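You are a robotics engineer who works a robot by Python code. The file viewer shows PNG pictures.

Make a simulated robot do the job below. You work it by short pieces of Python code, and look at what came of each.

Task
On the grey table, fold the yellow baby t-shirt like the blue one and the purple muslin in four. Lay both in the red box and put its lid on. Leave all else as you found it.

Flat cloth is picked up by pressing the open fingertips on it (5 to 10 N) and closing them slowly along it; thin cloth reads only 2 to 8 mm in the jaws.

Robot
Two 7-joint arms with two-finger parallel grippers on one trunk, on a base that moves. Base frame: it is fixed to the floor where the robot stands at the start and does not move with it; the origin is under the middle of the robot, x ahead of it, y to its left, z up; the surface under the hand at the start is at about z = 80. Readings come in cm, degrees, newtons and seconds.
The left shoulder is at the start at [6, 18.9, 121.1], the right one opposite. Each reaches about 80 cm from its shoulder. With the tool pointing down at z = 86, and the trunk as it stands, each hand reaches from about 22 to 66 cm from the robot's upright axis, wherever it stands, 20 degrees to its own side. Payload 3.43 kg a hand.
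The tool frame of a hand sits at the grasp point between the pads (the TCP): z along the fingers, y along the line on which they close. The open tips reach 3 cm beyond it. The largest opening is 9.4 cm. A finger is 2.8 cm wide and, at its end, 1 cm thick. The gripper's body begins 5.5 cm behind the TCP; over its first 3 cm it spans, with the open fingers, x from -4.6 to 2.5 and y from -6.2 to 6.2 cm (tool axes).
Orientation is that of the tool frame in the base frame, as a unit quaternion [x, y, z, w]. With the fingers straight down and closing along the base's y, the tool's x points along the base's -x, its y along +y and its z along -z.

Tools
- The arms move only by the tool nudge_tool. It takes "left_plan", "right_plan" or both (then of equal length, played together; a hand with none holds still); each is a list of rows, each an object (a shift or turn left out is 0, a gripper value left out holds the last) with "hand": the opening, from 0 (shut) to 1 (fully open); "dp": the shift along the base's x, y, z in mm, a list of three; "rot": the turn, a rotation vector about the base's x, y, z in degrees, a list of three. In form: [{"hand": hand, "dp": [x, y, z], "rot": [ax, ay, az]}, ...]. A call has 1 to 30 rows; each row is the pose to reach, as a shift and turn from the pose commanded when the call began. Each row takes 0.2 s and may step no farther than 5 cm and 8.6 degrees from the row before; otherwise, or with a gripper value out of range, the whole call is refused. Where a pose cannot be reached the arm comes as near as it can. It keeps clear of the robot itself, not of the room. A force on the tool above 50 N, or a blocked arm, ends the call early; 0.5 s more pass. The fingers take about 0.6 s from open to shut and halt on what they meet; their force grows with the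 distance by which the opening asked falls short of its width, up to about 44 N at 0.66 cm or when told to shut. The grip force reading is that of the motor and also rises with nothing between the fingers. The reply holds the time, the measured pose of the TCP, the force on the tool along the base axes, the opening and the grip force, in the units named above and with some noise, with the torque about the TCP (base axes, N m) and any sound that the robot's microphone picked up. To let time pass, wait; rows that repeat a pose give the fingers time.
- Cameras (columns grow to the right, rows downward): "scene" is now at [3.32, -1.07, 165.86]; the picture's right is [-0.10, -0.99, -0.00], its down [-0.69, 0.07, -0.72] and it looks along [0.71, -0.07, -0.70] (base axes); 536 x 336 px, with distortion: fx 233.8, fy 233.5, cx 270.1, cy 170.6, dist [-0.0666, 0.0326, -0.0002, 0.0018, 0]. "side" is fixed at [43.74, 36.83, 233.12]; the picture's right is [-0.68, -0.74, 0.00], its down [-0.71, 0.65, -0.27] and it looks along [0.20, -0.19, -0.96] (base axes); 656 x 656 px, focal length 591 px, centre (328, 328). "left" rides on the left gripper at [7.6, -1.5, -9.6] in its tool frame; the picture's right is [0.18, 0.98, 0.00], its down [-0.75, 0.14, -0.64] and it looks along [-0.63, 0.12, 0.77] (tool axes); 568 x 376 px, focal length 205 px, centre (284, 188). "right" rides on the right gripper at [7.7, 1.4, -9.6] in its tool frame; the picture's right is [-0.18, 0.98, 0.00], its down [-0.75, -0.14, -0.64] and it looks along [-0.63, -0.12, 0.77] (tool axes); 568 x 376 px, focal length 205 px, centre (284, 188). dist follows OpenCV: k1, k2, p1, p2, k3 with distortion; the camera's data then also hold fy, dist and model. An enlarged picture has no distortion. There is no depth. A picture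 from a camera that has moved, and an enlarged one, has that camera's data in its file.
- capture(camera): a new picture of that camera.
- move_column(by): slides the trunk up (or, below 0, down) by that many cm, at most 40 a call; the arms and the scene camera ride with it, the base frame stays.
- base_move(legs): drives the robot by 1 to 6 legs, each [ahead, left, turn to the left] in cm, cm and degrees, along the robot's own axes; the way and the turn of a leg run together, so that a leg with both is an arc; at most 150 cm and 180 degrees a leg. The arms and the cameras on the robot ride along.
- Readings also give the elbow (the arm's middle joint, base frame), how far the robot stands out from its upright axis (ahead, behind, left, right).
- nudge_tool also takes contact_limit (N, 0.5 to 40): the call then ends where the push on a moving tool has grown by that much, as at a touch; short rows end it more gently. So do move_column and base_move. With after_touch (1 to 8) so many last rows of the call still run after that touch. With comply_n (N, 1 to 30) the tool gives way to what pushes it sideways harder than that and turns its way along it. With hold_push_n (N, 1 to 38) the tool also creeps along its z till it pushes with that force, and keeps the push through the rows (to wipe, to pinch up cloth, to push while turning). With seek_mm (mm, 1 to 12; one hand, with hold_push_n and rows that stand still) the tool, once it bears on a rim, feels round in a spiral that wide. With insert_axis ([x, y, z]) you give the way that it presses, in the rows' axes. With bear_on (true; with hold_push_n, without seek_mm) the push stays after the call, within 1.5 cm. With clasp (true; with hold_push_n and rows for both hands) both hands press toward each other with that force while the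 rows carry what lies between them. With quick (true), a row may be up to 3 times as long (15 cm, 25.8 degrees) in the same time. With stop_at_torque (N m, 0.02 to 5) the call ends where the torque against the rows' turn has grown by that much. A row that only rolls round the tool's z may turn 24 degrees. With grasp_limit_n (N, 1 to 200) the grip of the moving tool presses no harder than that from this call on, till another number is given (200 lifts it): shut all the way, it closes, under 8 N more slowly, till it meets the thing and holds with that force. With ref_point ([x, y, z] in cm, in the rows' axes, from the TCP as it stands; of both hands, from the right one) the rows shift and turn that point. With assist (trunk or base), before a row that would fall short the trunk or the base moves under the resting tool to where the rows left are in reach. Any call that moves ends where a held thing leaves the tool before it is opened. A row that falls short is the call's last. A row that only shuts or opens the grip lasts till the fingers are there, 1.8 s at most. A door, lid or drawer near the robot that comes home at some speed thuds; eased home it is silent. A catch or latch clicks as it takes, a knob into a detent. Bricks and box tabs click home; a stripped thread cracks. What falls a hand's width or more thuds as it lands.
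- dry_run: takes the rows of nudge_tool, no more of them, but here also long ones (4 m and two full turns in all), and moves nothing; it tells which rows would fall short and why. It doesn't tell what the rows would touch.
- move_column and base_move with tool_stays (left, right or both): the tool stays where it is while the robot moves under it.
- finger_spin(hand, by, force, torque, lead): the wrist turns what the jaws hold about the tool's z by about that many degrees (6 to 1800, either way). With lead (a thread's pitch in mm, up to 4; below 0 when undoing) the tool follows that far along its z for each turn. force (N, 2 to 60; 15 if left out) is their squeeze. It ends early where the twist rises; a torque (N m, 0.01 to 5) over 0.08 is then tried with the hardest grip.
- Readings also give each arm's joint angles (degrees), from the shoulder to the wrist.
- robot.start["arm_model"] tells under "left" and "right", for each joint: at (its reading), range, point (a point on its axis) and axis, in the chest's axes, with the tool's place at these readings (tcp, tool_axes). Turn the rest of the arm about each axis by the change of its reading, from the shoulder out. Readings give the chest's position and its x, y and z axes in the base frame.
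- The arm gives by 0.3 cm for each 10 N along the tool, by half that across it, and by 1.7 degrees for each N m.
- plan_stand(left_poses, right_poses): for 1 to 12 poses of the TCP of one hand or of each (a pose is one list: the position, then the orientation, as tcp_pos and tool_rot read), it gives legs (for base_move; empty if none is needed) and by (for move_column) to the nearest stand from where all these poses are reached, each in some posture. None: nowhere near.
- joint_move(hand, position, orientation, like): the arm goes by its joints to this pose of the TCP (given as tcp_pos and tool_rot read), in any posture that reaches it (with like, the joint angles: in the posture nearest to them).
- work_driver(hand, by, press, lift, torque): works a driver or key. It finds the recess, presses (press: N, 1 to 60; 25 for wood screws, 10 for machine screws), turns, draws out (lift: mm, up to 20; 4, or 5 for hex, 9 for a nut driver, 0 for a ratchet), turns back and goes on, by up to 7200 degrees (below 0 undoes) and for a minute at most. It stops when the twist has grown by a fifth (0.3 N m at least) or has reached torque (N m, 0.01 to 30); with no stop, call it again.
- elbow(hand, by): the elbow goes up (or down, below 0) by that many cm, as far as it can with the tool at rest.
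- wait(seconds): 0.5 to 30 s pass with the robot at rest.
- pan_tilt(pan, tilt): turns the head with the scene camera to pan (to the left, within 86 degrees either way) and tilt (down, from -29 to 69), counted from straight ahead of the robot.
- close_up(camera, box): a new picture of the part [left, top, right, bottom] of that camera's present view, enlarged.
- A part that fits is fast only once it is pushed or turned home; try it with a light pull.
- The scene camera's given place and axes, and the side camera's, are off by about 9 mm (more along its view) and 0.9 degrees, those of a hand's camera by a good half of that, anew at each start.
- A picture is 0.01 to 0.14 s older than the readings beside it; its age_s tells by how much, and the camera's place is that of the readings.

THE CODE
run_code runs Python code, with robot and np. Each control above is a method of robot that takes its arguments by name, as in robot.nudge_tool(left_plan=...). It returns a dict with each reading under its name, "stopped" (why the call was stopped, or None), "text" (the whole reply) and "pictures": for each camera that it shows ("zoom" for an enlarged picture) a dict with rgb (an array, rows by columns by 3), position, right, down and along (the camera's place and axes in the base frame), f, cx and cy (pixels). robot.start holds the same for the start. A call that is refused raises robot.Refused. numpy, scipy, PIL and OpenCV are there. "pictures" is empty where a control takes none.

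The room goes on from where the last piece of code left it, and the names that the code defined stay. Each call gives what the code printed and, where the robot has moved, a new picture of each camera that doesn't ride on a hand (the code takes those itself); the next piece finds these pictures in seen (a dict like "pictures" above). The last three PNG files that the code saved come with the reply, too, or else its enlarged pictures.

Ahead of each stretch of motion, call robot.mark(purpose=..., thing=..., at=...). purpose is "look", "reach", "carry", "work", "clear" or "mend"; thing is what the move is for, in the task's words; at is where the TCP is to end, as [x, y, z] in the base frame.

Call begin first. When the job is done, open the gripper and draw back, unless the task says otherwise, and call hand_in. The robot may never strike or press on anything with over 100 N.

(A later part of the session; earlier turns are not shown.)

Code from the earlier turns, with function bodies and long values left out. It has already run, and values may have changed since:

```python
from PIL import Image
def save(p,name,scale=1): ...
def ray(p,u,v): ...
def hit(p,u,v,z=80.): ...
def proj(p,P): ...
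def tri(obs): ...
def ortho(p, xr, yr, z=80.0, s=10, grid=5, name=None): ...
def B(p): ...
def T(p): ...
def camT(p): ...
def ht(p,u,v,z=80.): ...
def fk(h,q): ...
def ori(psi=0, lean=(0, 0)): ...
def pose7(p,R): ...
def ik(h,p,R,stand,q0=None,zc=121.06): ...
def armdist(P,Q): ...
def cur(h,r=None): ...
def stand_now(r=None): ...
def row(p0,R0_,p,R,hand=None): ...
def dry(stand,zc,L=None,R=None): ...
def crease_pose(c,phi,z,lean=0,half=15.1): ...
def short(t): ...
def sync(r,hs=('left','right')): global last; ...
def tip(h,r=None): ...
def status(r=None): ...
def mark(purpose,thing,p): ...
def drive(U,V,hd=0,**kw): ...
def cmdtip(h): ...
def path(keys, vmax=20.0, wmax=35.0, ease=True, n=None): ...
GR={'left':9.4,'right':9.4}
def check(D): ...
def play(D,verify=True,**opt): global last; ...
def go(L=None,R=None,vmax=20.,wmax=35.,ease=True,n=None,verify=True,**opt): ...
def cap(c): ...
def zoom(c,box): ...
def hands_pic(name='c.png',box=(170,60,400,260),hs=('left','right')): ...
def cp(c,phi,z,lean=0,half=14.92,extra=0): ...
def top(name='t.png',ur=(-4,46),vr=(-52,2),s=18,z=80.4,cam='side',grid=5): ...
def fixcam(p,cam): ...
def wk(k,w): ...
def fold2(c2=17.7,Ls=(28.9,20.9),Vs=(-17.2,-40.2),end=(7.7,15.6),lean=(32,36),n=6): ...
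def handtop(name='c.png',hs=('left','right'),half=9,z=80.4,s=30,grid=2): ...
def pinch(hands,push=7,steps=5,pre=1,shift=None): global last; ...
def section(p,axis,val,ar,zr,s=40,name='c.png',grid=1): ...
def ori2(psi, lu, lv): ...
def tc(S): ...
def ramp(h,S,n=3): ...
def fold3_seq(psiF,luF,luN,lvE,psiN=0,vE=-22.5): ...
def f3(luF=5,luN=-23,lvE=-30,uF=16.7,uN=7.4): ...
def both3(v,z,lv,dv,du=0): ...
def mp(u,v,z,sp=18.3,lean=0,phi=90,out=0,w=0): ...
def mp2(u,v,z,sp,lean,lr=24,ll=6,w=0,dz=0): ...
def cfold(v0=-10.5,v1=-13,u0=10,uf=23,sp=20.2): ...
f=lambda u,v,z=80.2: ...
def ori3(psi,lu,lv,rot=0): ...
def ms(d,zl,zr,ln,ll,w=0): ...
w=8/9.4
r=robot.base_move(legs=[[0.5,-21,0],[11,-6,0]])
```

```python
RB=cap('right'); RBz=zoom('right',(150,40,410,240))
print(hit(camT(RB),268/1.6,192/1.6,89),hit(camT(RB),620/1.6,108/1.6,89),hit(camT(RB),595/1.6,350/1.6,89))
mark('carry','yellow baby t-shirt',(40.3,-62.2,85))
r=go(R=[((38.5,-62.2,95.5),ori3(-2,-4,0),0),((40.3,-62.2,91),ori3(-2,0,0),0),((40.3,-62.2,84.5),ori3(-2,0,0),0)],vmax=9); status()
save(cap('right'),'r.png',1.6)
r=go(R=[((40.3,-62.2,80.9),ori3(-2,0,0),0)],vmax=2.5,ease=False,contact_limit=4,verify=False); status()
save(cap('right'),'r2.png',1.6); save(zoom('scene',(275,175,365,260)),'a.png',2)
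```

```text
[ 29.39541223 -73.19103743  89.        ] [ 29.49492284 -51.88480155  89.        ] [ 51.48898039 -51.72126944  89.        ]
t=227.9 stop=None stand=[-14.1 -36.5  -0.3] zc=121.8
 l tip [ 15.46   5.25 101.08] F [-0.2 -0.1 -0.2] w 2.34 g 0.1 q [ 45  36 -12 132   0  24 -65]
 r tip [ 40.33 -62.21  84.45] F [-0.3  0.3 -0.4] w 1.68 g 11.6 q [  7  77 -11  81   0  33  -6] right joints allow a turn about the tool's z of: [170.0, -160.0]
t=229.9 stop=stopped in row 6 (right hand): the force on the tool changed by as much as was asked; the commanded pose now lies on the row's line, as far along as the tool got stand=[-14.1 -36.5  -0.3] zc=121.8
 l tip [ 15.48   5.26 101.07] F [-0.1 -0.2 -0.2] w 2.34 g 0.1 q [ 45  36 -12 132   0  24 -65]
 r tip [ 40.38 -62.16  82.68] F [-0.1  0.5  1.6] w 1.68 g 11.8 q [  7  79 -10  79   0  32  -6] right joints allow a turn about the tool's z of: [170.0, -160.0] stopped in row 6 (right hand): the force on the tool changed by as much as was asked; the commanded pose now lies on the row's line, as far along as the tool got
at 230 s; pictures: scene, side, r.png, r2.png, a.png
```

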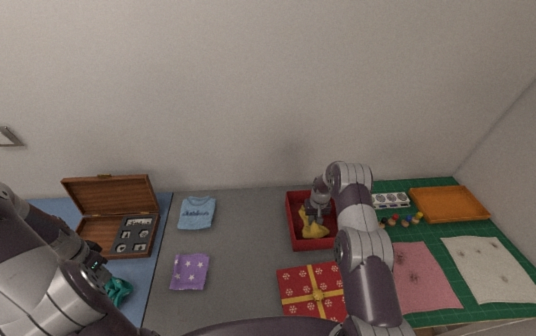

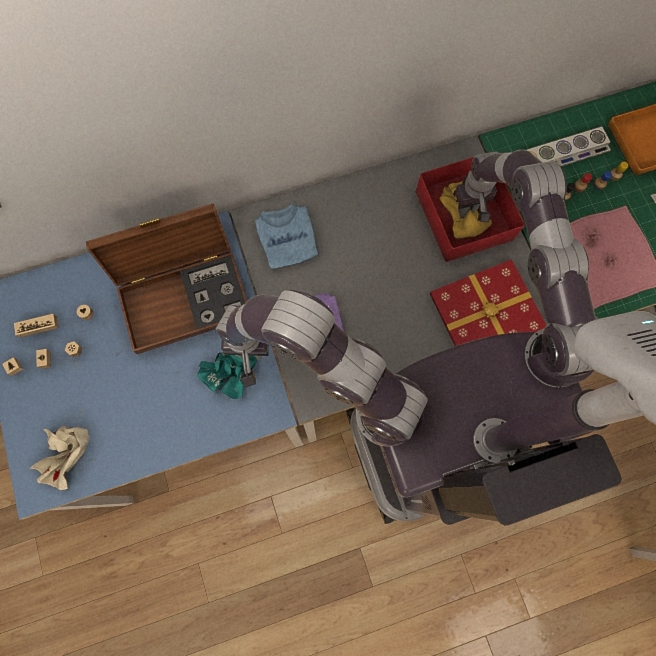

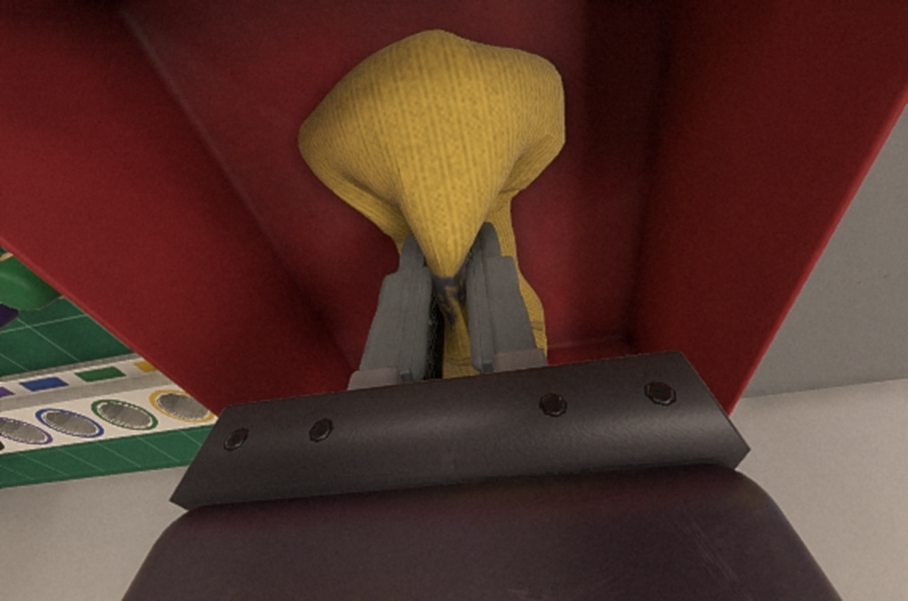

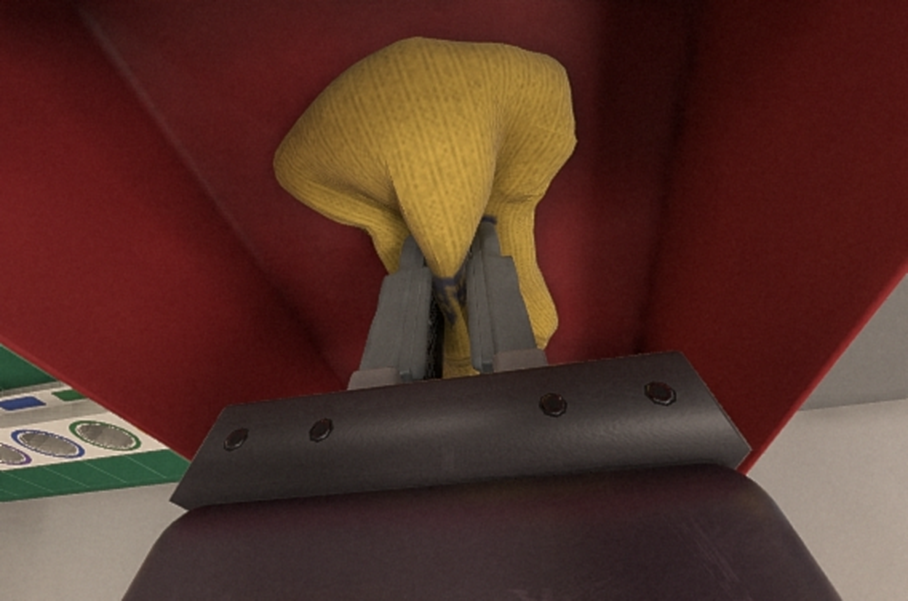

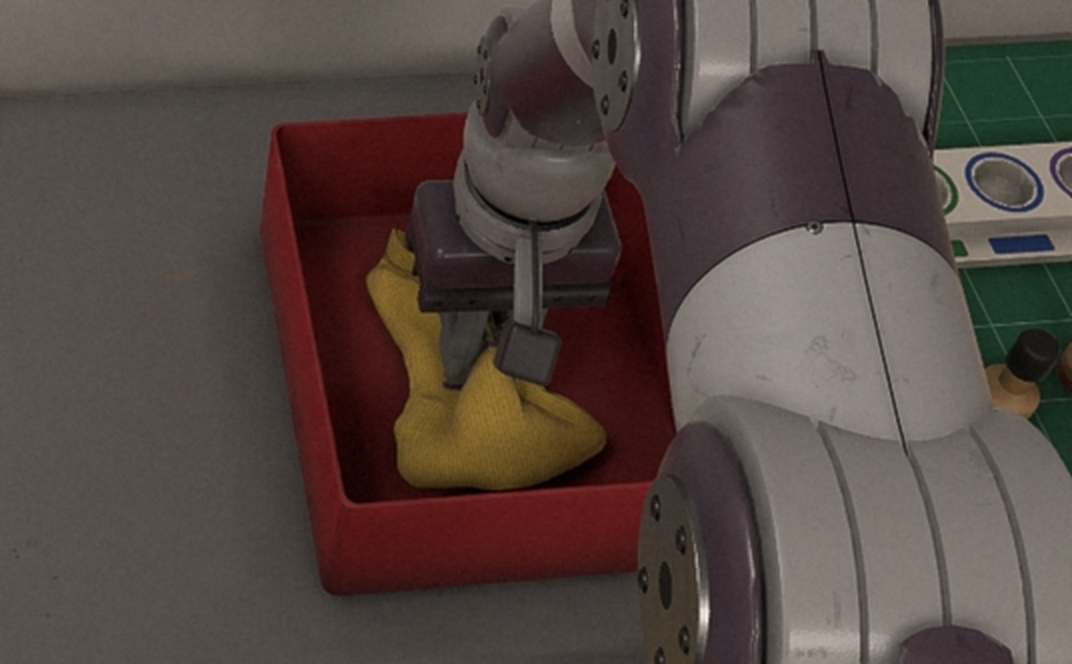

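```python
Rb=ori3(-2,0,0)
mark('carry','yellow baby t-shirt',(40.3,-62.2,85.4))
GR['right']=1.7
r=go(R=[((40.35,-62.2,82.6),Rb,3.0),((40.35,-62.2,82.3),Rb,4.6)],n=6,ease=False,verify=False,grasp_limit_n=200); status()
save(cap('right'),'r2.png',1.6); save(zoom('scene',(285,185,345,250)),'a.png',2); top(ur=(25,60),vr=(-80,-48),s=24,z=82)
```

```text
t=231.4 stop=None stand=[-14.1 -36.5  -0.3] zc=121.8
 l tip [ 15.46   5.25 101.08] F [-0.3 -0.1 -0.1] w 2.34 g 0.0 q [ 45  36 -12 132   0  24 -65]
 r tip [ 40.32 -62.27  82.26] F [-0.2  0.2  0.8] w 4.58 g 0.1 q [  7  80 -10  78   0  32  -6] right joints allow a turn about the tool's z of: [170.0, -160.0]
at 232 s; pictures: scene, side, r2.png, a.png, t.png
```

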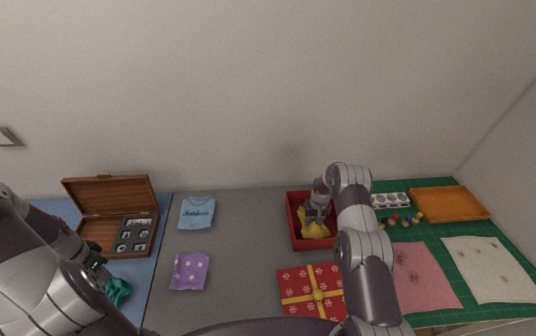

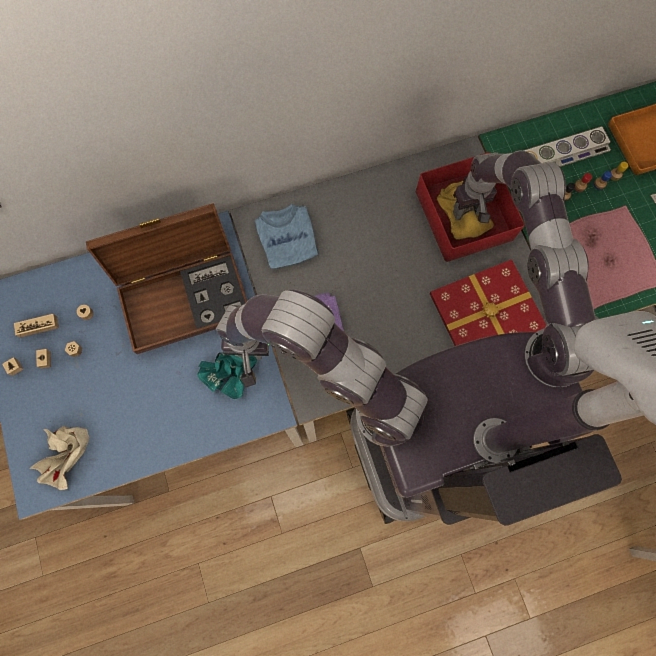

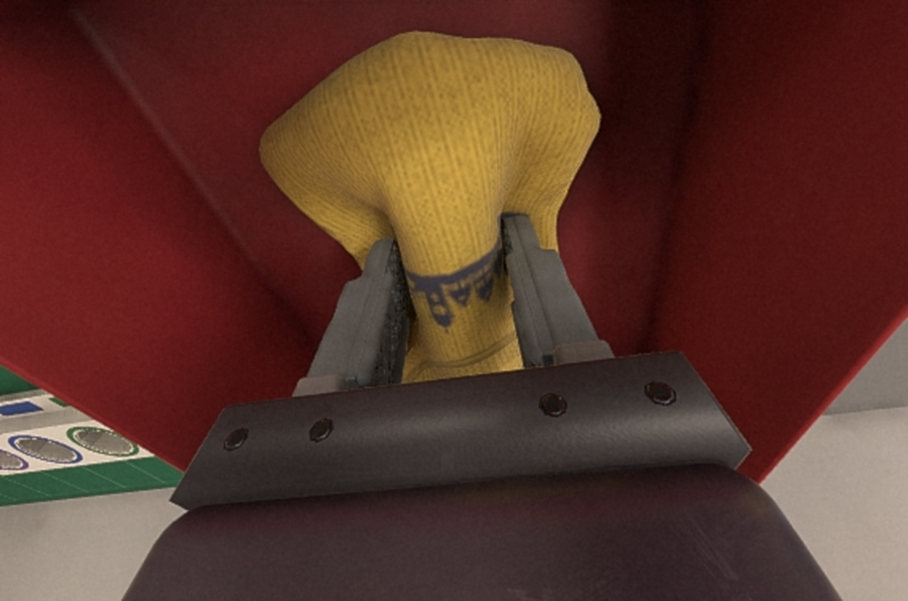

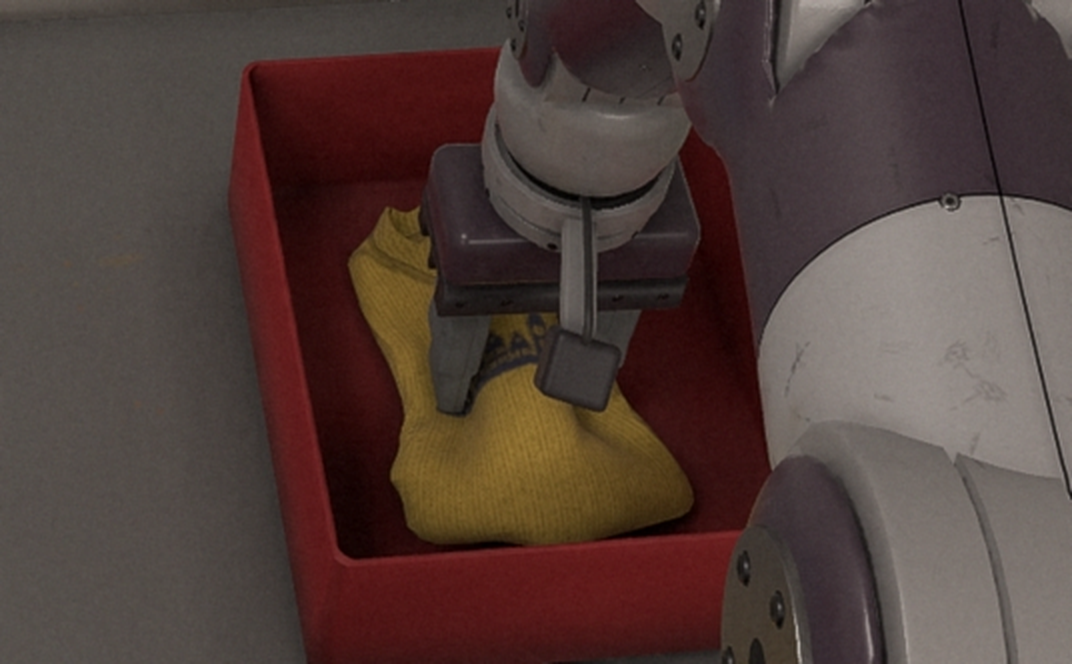

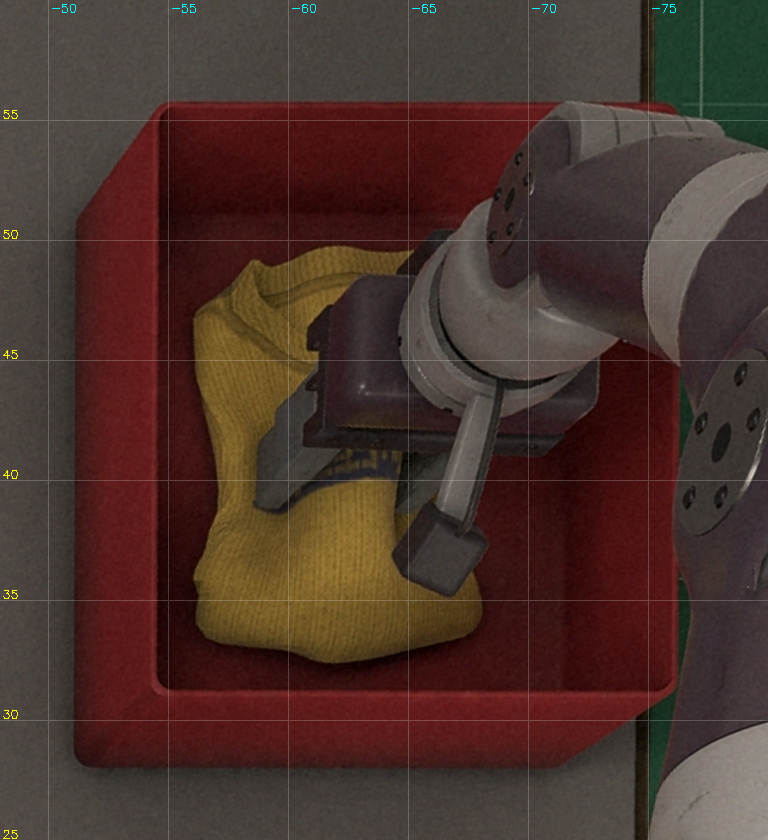

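```python
mark('work','yellow baby t-shirt',(40.3,-62.2,84.7))
r=robot.nudge_tool(right_plan=[{'hand':4.6/9.4}]*2+[{'hand':(4.6+3.8*i/6)/9.4} for i in range(1,7)],hold_push_n=4); sync(r,['right']); GR['right']=8.4; status()
save(cap('right'),'r2.png',1.6)
mark('clear','yellow baby t-shirt',(36,-52,98))
r=go(R=[((40.3,-62.2,87),Rb,8.4),((39.5,-61,93),ori3(5,-2,0),7),((34,-46,95),ori3(40,-3,0),5)],vmax=14); status()
top(ur=(25,60),vr=(-80,-48),s=26,z=82.5); save(zoom('scene',(280,182,355,255)),'a.png',2)
```

```text
t=243.8 stop=None stand=[-14.1 -36.5  -0.3] zc=121.8
 l tip [ 15.46   5.25 101.09] F [-0.2 -0.2 -0.2] w 2.34 g 0.1 q [ 45  36 -12 132   0  24 -65]
 r tip [ 40.27 -62.26  81.36] F [ 0.1 -0.1  1.7] w 8.36 g 0.1 q [  7  81 -10  77   0  32  -5] right joints allow a turn about the tool's z of: [170.0, -160.0]
t=248.3 stop=None stand=[-14.1 -36.5  -0.3] zc=121.7
 l tip [ 15.46   5.29 101.06] F [-0.3 -0.1 -0.4] w 2.34 g 0.2 q [ 45  36 -12 132   0  24 -65]
 r tip [ 33.99 -46.    94.99] F [ 0.2 -0.1 -0.4] w 5.04 g 0.0 q [-14  51  -5 105  -2  26 -25] right joints allow a turn about the tool's z of: [200.0, -140.0]
at 248 s; pictures: scene, side, r2.png, t.png, a.png
```

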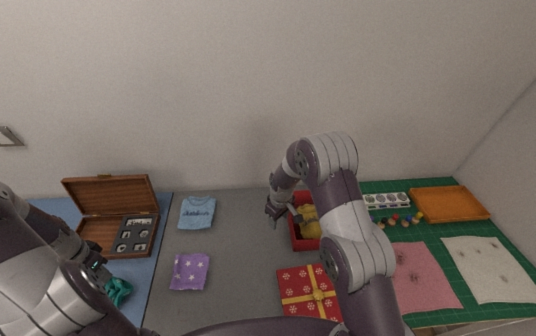

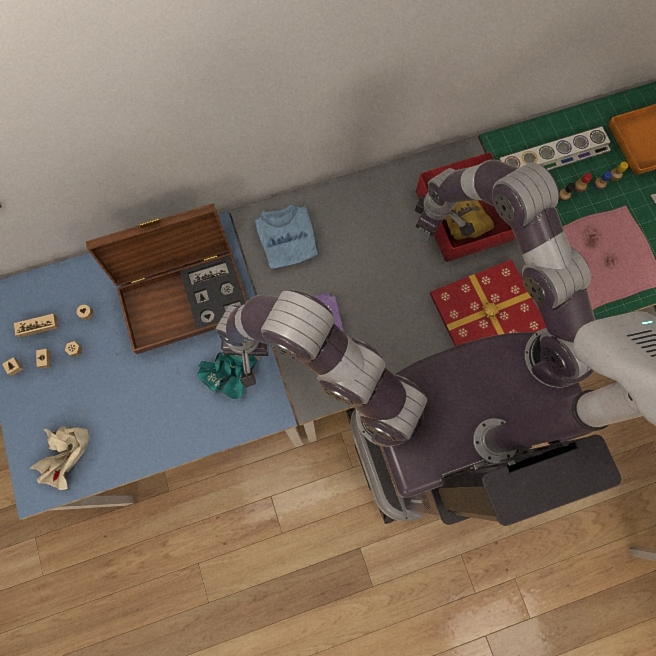

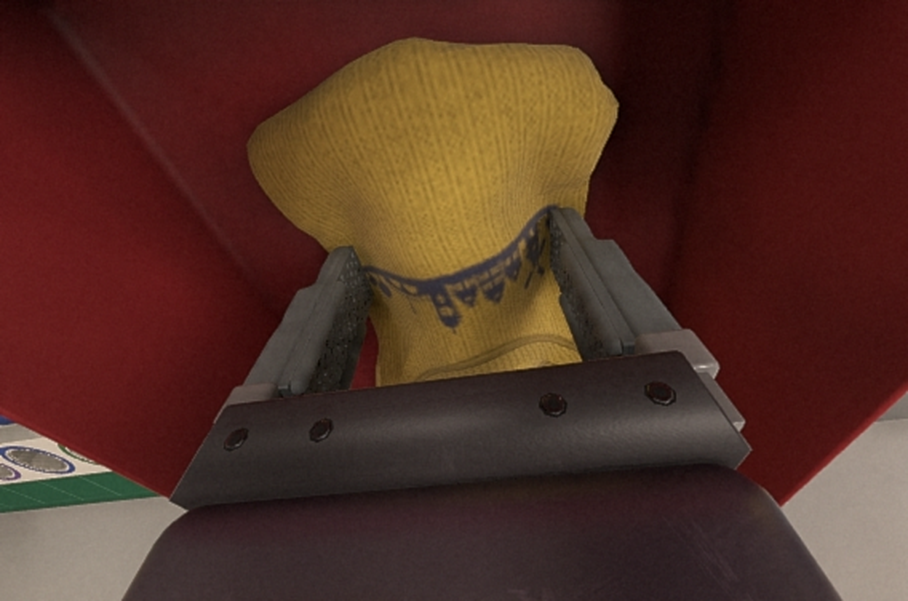

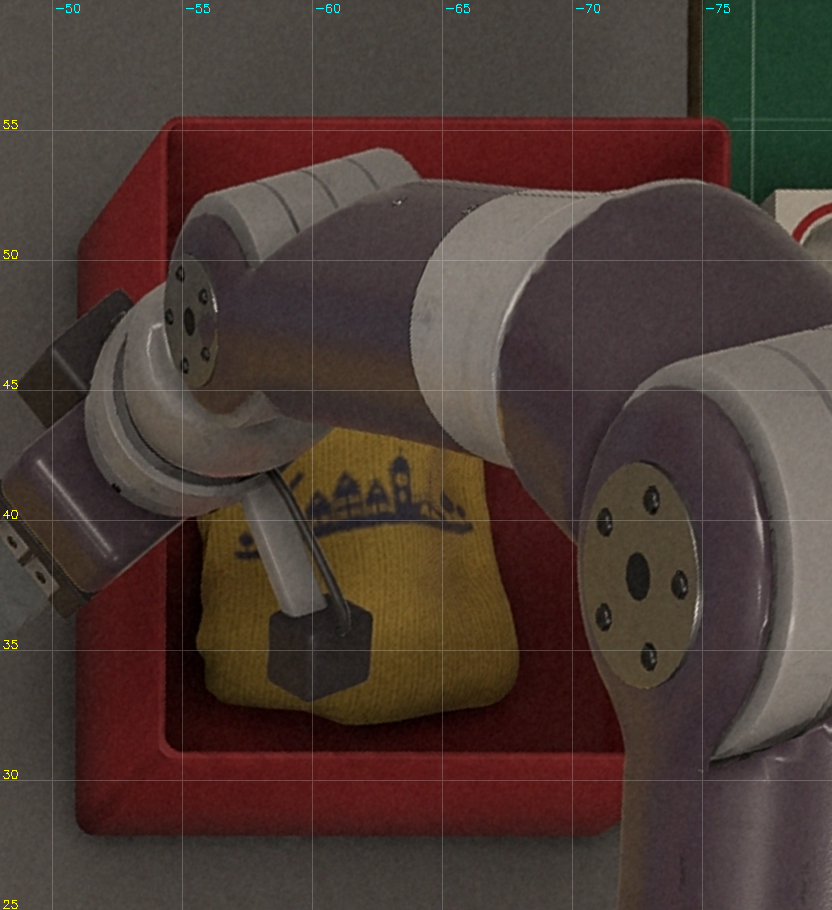

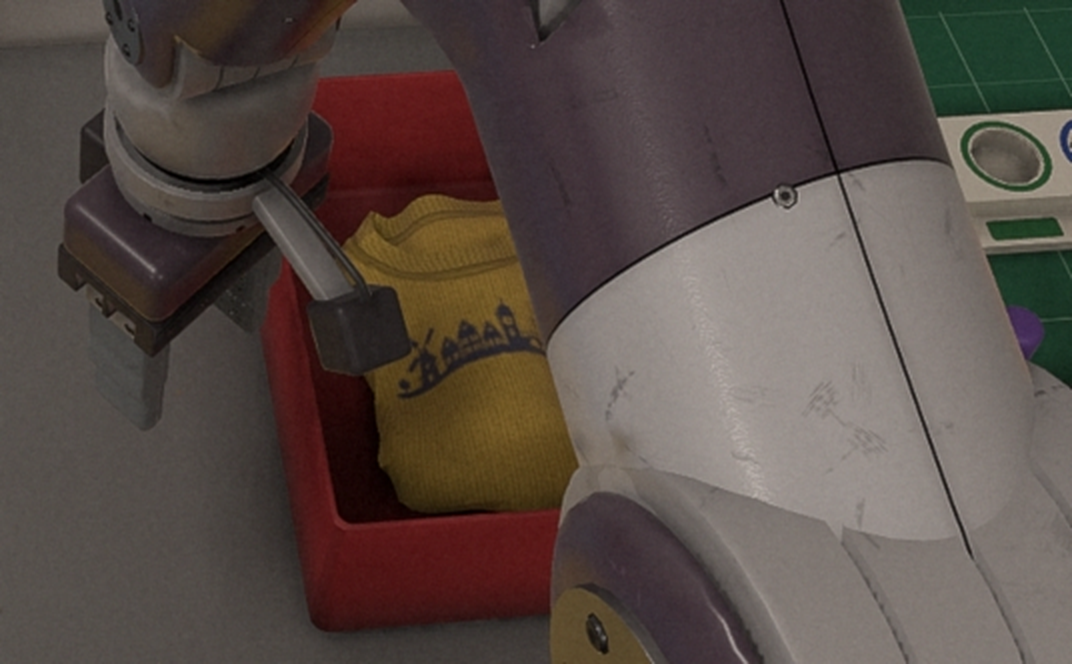

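```python
mark('reach','purple muslin',(26,-25,93))
r=go(R=[((26,-27,91),ori3(70,-4,-3),4)],vmax=18); status()
SIDEBOX=top(ur=(25,60),vr=(-80,-48),s=28,z=82.5); SB2=zoom('scene',(280,182,355,255)); save(SB2,'a.png',2)
```

```text
t=250.4 stop=None stand=[-14.1 -36.5  -0.3] zc=121.7
 l tip [ 15.47   5.3  101.05] F [-0.1 -0.2 -0.3] w 2.34 g 0.2 q [ 45  36 -12 132   0  24 -65]
 r tip [ 26.07 -27.08  90.96] F [-0.2 -0.2 -0.7] w 4.06 g 0.0 q [-40  55  -2 101   0  20 -30] right joints allow a turn about the tool's z of: [200.0, -140.0]
at 250 s; pictures: scene, side, t.png, a.png
```

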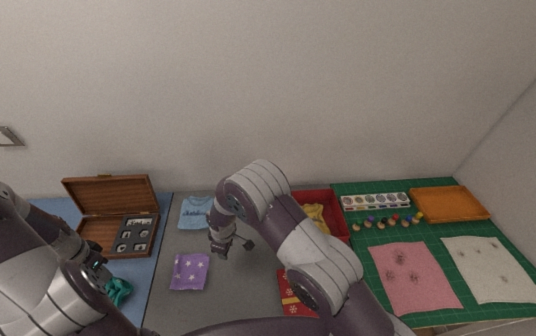

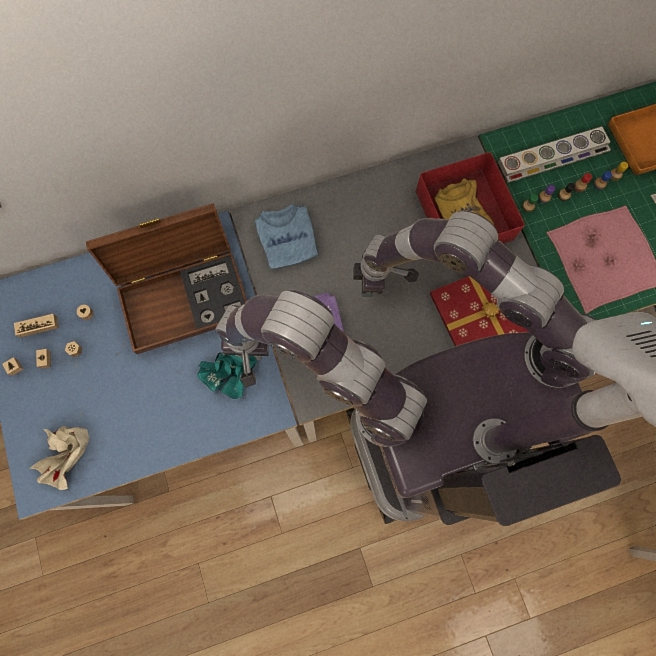

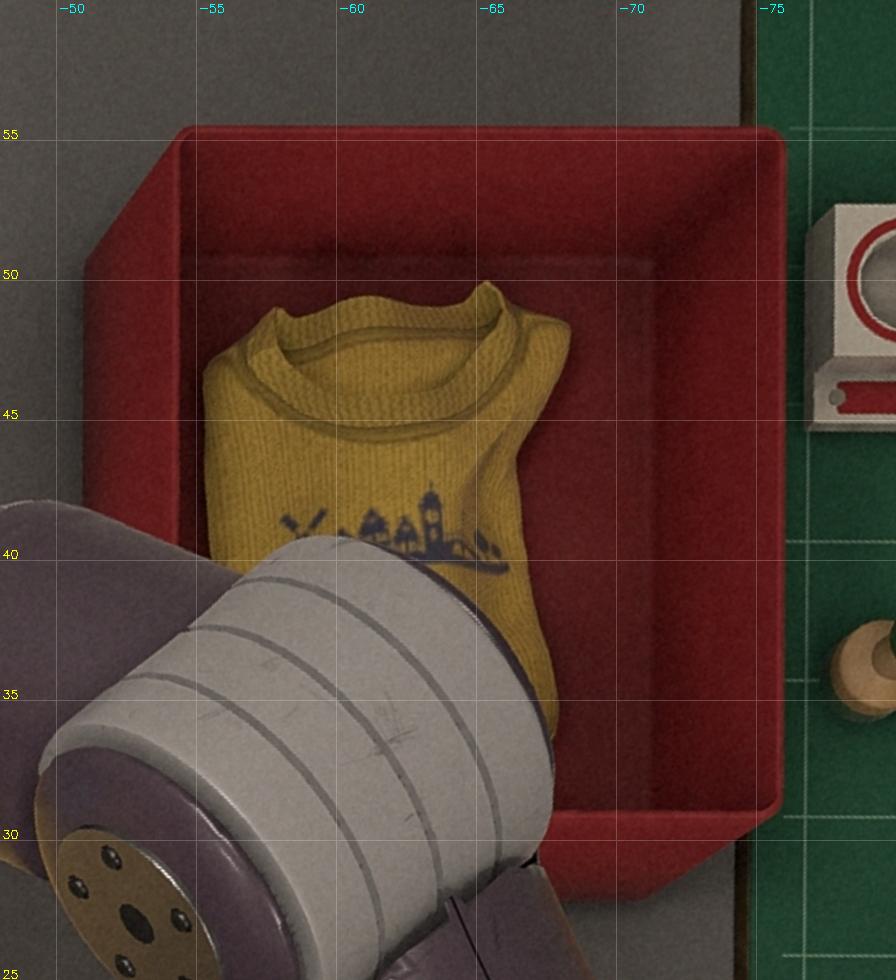

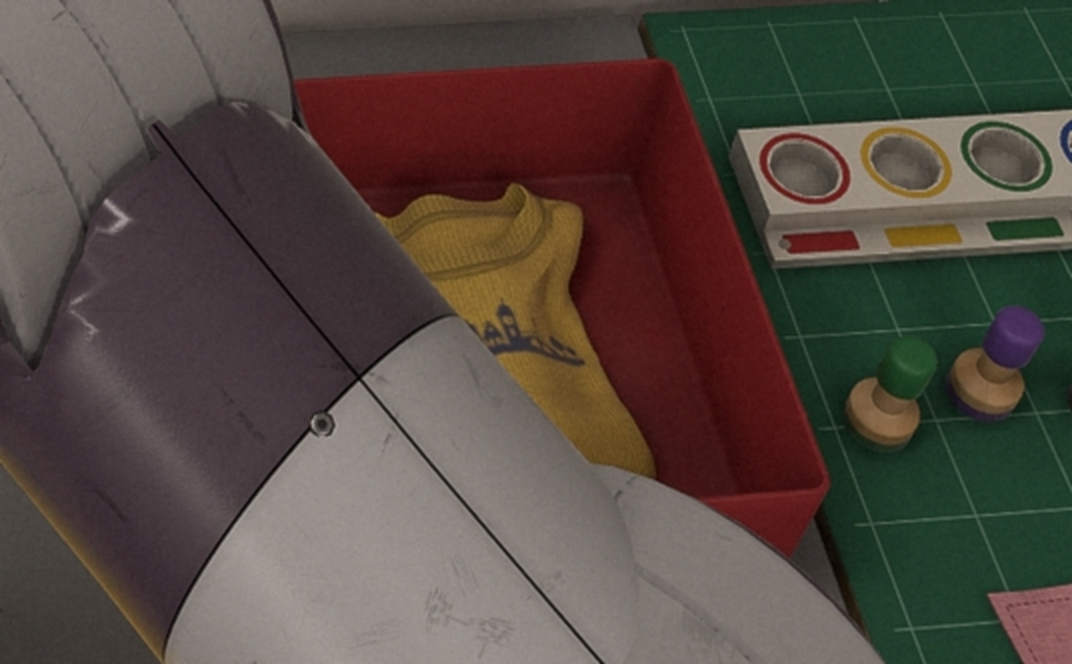

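```python
def side_pt(px,py,ur=(25,60),vr=(-80,-48),s=28,z=82.5): return np.array([ur[1]-py/s,vr[1]-px/s,z])
Cs=SIDEBOX['position']; sb=camT(SB2)
def ray_s(px,py): d=side_pt(px,py)-Cs; return Cs,d/np.linalg.norm(d)
def tri2(rs):
    A=np.zeros((3,3)); b=np.zeros(3)
    for o,d in rs: M=np.eye(3)-np.outer(d,d); A+=M; b+=M@o
    X=np.linalg.solve(A,b); return X.round(2),np.round([np.linalg.norm(np.cross(X-o,d)) for o,d in rs],2)
for k,(a,b) in {'rimFR':((782,130),(670,61)),'rimNR':((778,808),(827,490)),'floorFR':((655,258),(633,176)),'tower':((432,492),(505,303)),'printR':((508,568),(583,362)),'neckR':((486,282),(516,184)),'shoulderR':((571,326),(581,207)),'backneck':((365,296),(432,194))}.items():
    print(k,*tri2([ray_s(*a),ray(sb,b[0]/2,b[1]/2)]))
```

```text
rimFR [ 50.07 -70.72  93.13] [0.12 0.12]
rimNR [ 26.92 -69.54  94.88] [0.04 0.04]
floorFR [ 49.56 -70.24  85.22] [0.12 0.12]
tower [ 39.31 -60.41  90.44] [0.31 0.31]
printR [ 37.64 -63.93  87.98] [0.18 0.18]
neckR [ 47.6  -63.36  87.84] [0.3 0.3]
shoulderR [ 46.   -66.15  87.88] [0.18 0.18]
backneck [ 46.9  -59.02  88.46] [0.39 0.39]
at 250 s; pictures: none, as the robot has not moved
```

```python
mark('mend','yellow baby t-shirt',(34,-61.8,89))
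r=go(R=[((30,-42,95),ori3(15,-3,0),4),((33.5,-57,94),ori3(-50,-2,0),4),((34,-61.8,90),ori3(-85,0,0),4.2),((34,-61.8,86.5),ori3(-90,0,0),4.2)],vmax=16,wmax=42); status()
handtop(half=13,s=28,z=82.5,hs=('right',)); save(cap('right'),'r.png',1.8)
```

```text
t=255.3 stop=None stand=[-14.1 -36.5  -0.3] zc=121.8
 l tip [ 15.45   5.25 101.07] F [-0.1 -0.3 -0.4] w 2.34 g 0.1 q [ 45  36 -12 132   0  24 -65]
 r tip [ 34.04 -61.85  86.45] F [-0.4  0.  -0.2] w 4.06 g 0.0 q [ 8 60  4 94  0 22 81] right joints allow a turn about the tool's z of: [90.0, -250.0]
at 255 s; pictures: scene, side, c.png, r.png
```

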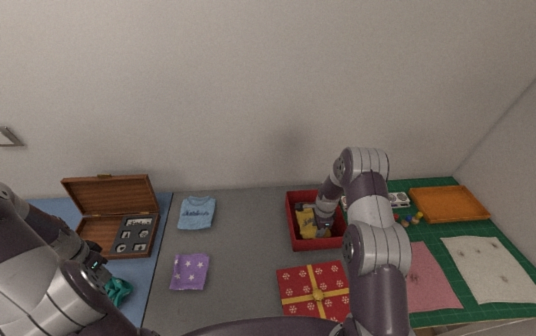

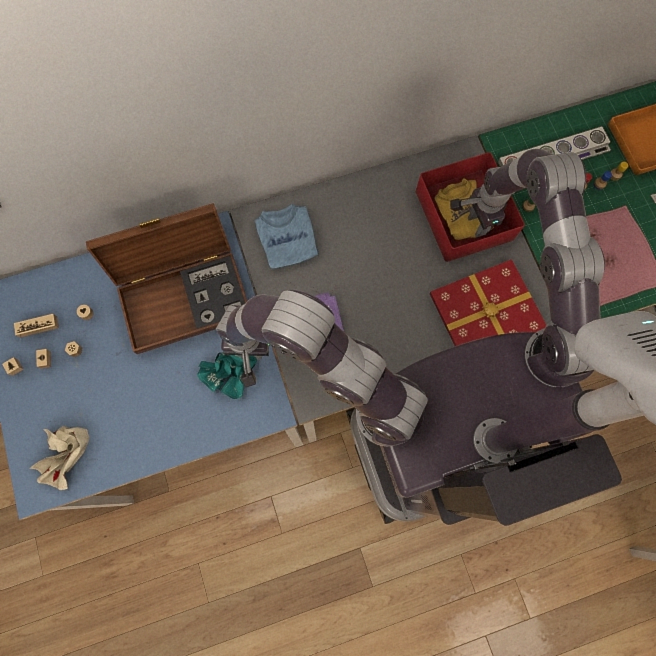

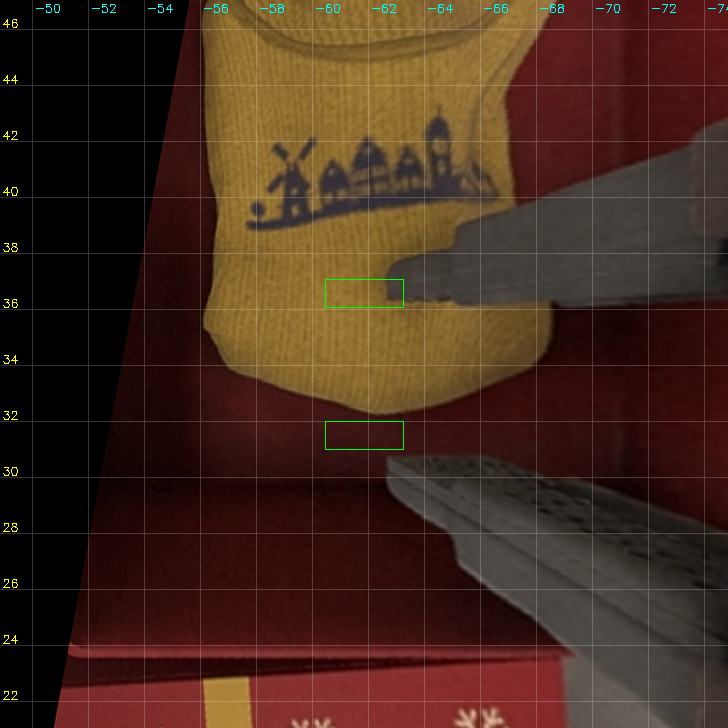

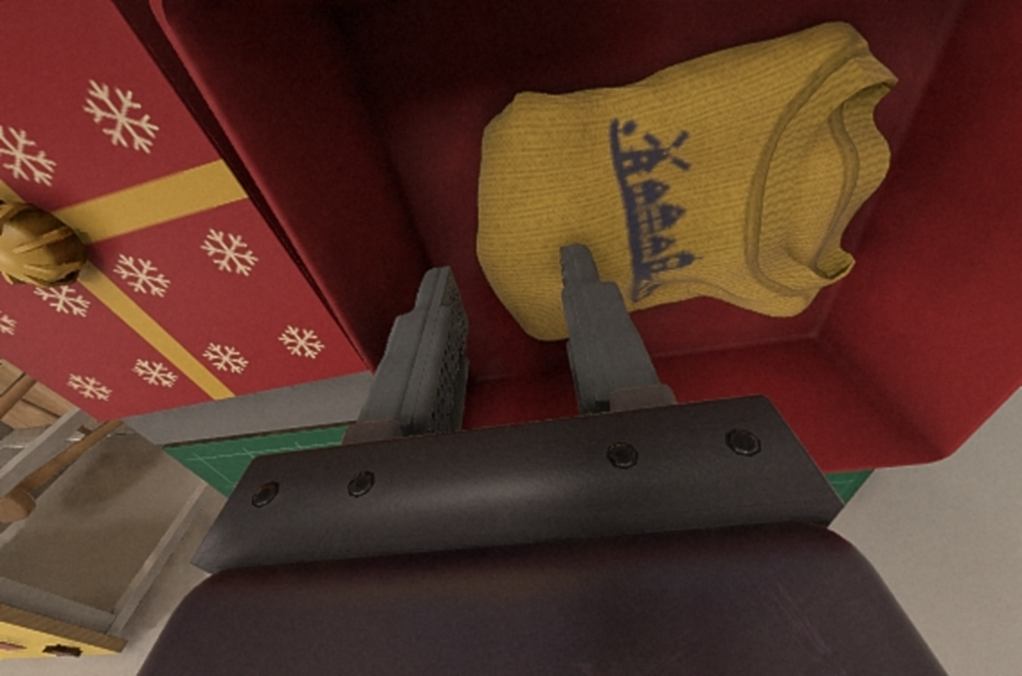

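```python
mark('mend','yellow baby t-shirt',(34.5,-62,84.3))
r=go(R=[((34.55,-62,84),ori(-90),4.8)],vmax=6,verify=False)
r=go(R=[((34.55,-62,80.8),ori(-90),4.8)],vmax=2.5,ease=False,contact_limit=4,verify=False); status()
a=zoom('right',(190,0,490,200))
w=4.8/9.4
r=robot.nudge_tool(right_plan=[{'hand':w}]+[{'hand':w*(1-i/5)} for i in range(1,6)],hold_push_n=6,grasp_limit_n=20); sync(r,['right']); GR['right']=0; status()
b=zoom('right',(190,0,490,200)); Image.fromarray(np.hstack([a['rgb'],b['rgb']])).save('c.png'); top(ur=(25,60),vr=(-80,-48),s=24,z=82.5)
```

```text
t=258.4 stop=stopped in row 6 (right hand): the force on the tool changed by as much as was asked; the commanded pose now lies on the row's line, as far along as the tool got stand=[-14.1 -36.5  -0.3] zc=121.8
 l tip [ 15.47   5.27 101.06] F [-0.3 -0.3 -0.3] w 2.34 g 0.0 q [ 45  36 -12 132   0  24 -65]
 r tip [ 34.65 -62.07  82.13] F [-0.7 -0.2  2.9] w 4.76 g 0.2 q [ 8 66  5 88  0 20 81] right joints allow a turn about the tool's z of: [90.0, -250.0] stopped in row 6 (right hand): the force on the tool changed by as much as was asked; the commanded pose now lies on the row's line, as far along as the tool got
t=261.7 stop=None stand=[-14.1 -36.5  -0.3] zc=121.8
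 l tip [ 15.44   5.3  101.06] F [-0.1 -0.3 -0.3] w 2.34 g 0.1 q [ 45  36 -12 132   0  24 -65]
 r tip [ 34.67 -62.11  81.72] F [0.7 0.4 5.7] w 0.63 g 19.4 q [ 8 67  5 87  0 20 82] right joints allow a turn about the tool's z of: [90.0, -250.0]
at 264 s; pictures: scene, side, c.png, t.png
```

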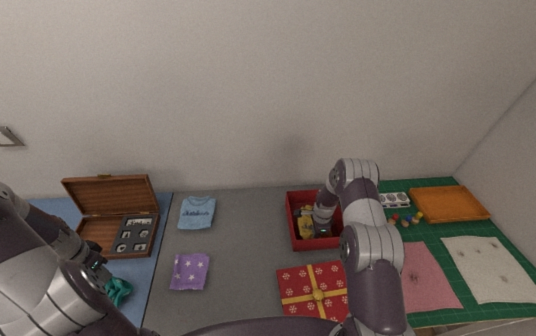

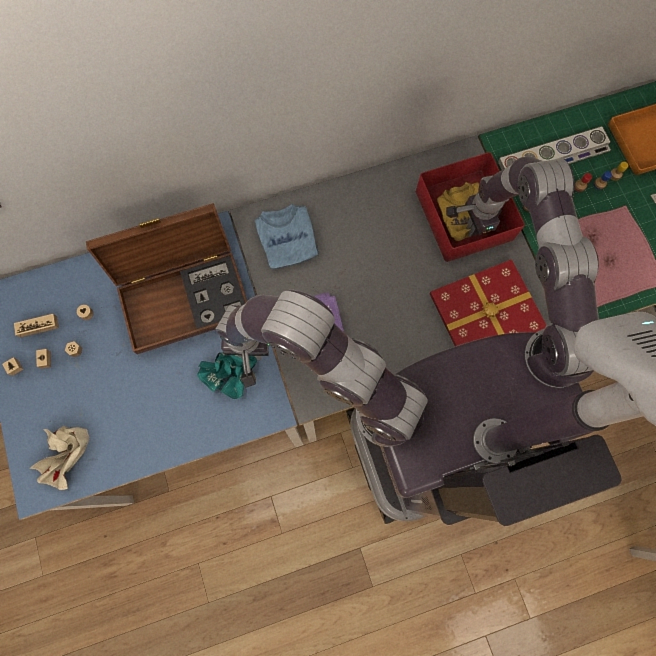

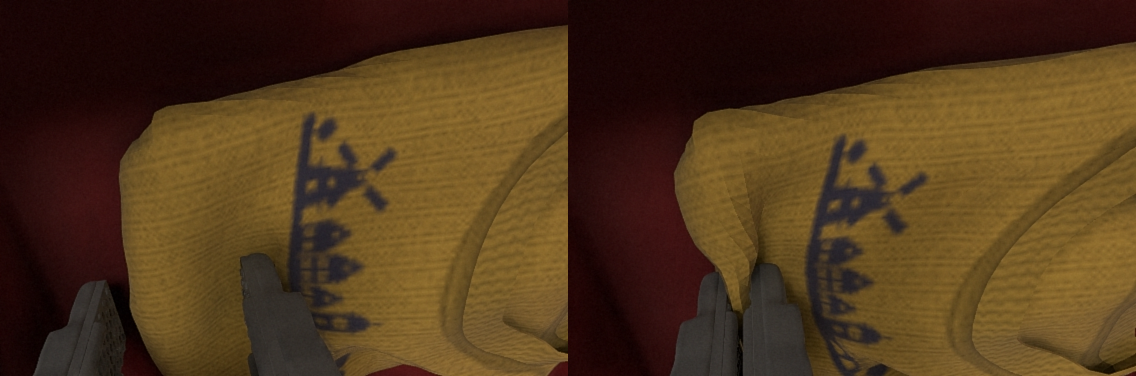

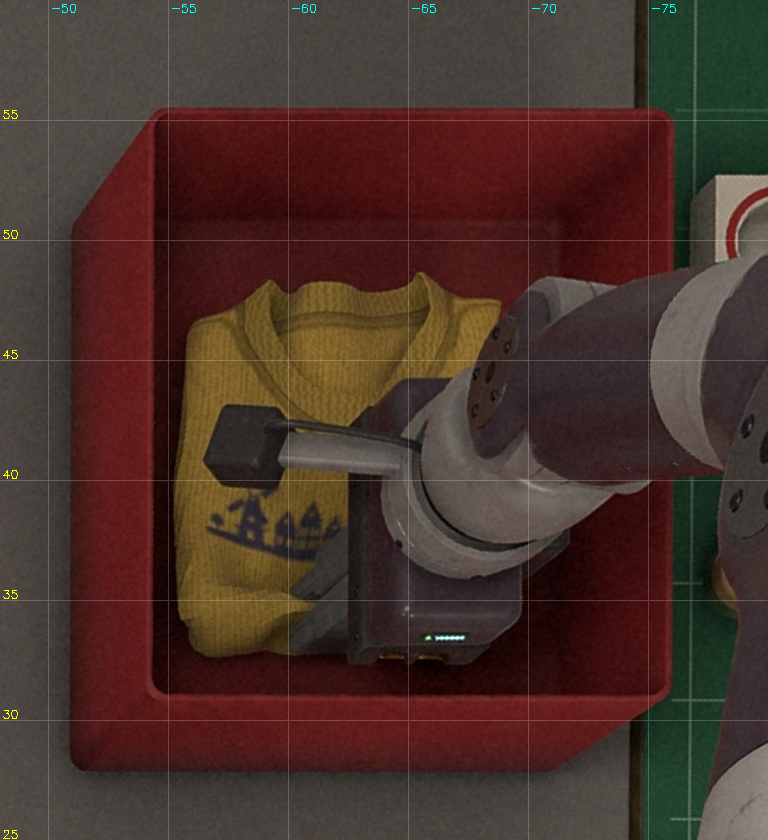

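```python
status()
import inspect
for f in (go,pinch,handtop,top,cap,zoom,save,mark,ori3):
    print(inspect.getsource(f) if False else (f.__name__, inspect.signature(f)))
p=cap('right'); save(p,'r0.png',2)
top('t0.png',(-5,65),(-80,5),10,84)
```

```text
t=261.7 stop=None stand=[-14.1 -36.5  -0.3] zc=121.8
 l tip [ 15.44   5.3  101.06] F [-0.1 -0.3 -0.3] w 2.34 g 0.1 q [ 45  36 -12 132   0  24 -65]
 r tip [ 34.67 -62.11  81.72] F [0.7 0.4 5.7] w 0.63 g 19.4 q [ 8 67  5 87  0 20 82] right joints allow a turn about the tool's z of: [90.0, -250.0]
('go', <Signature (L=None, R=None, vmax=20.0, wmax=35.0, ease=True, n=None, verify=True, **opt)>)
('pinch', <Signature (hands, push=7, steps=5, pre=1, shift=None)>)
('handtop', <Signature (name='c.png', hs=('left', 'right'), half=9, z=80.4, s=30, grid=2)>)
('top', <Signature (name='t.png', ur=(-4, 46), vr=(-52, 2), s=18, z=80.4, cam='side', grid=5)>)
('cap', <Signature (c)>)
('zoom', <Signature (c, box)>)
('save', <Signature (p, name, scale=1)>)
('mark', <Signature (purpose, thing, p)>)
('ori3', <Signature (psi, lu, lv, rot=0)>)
at 265 s; pictures: r0.png, t0.png
```

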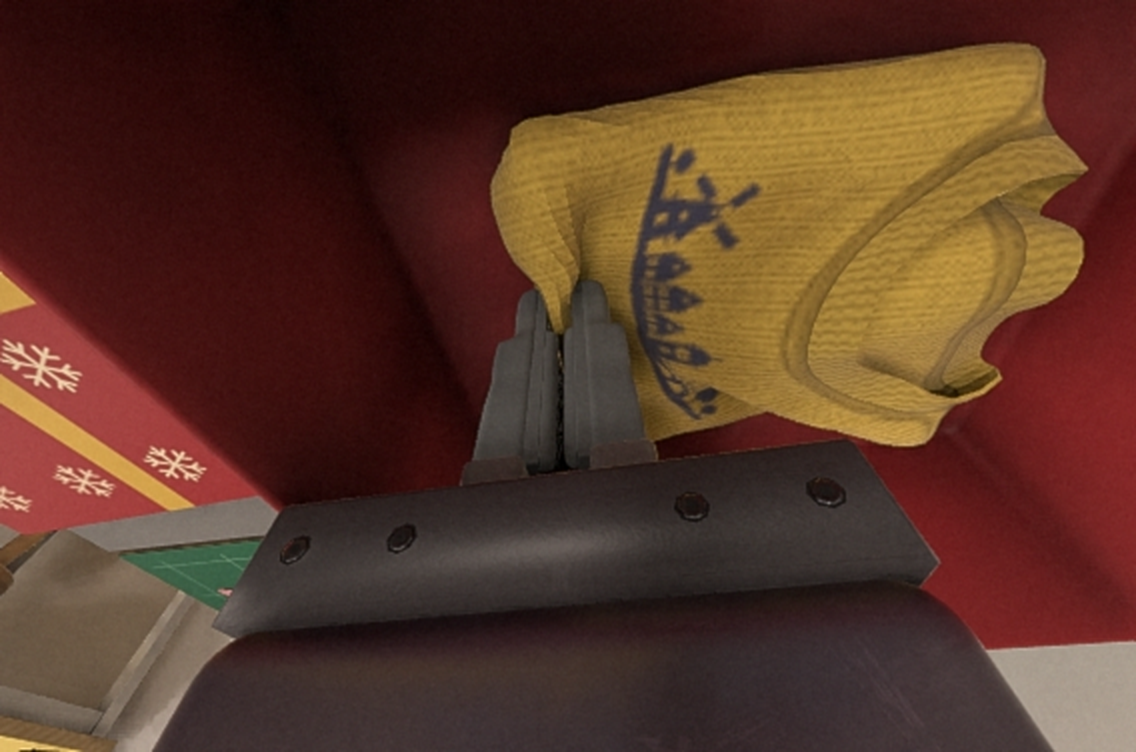

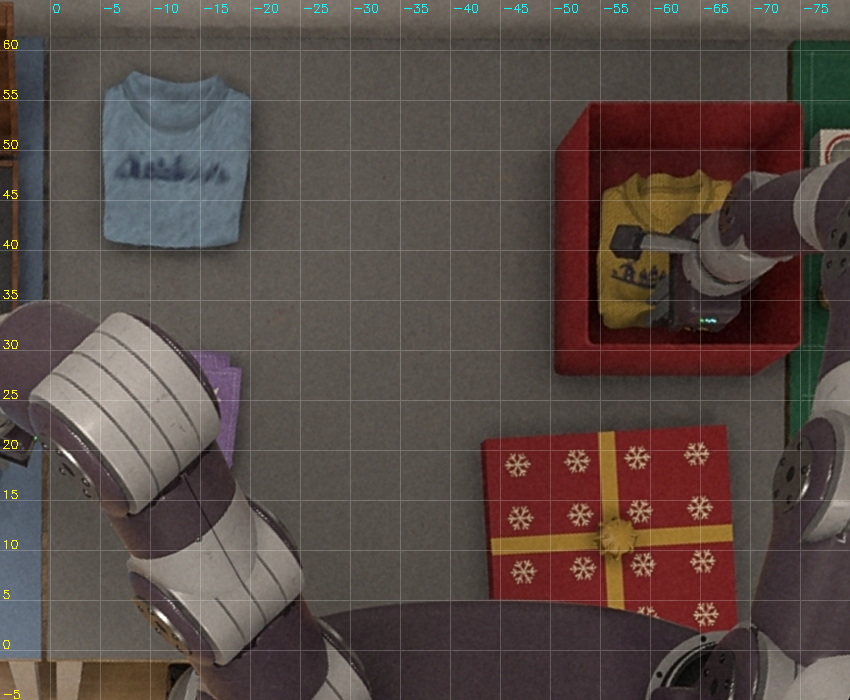

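```python
top('t0.png',(26,58),(-78,-46),28,82)
p=cap('scene'); save(p,'s0.png',2)
handtop('h0.png',hs=('right',),half=15,z=82.5,s=28)
```

```text
at 265 s; pictures: t0.png, s0.png, h0.png
```

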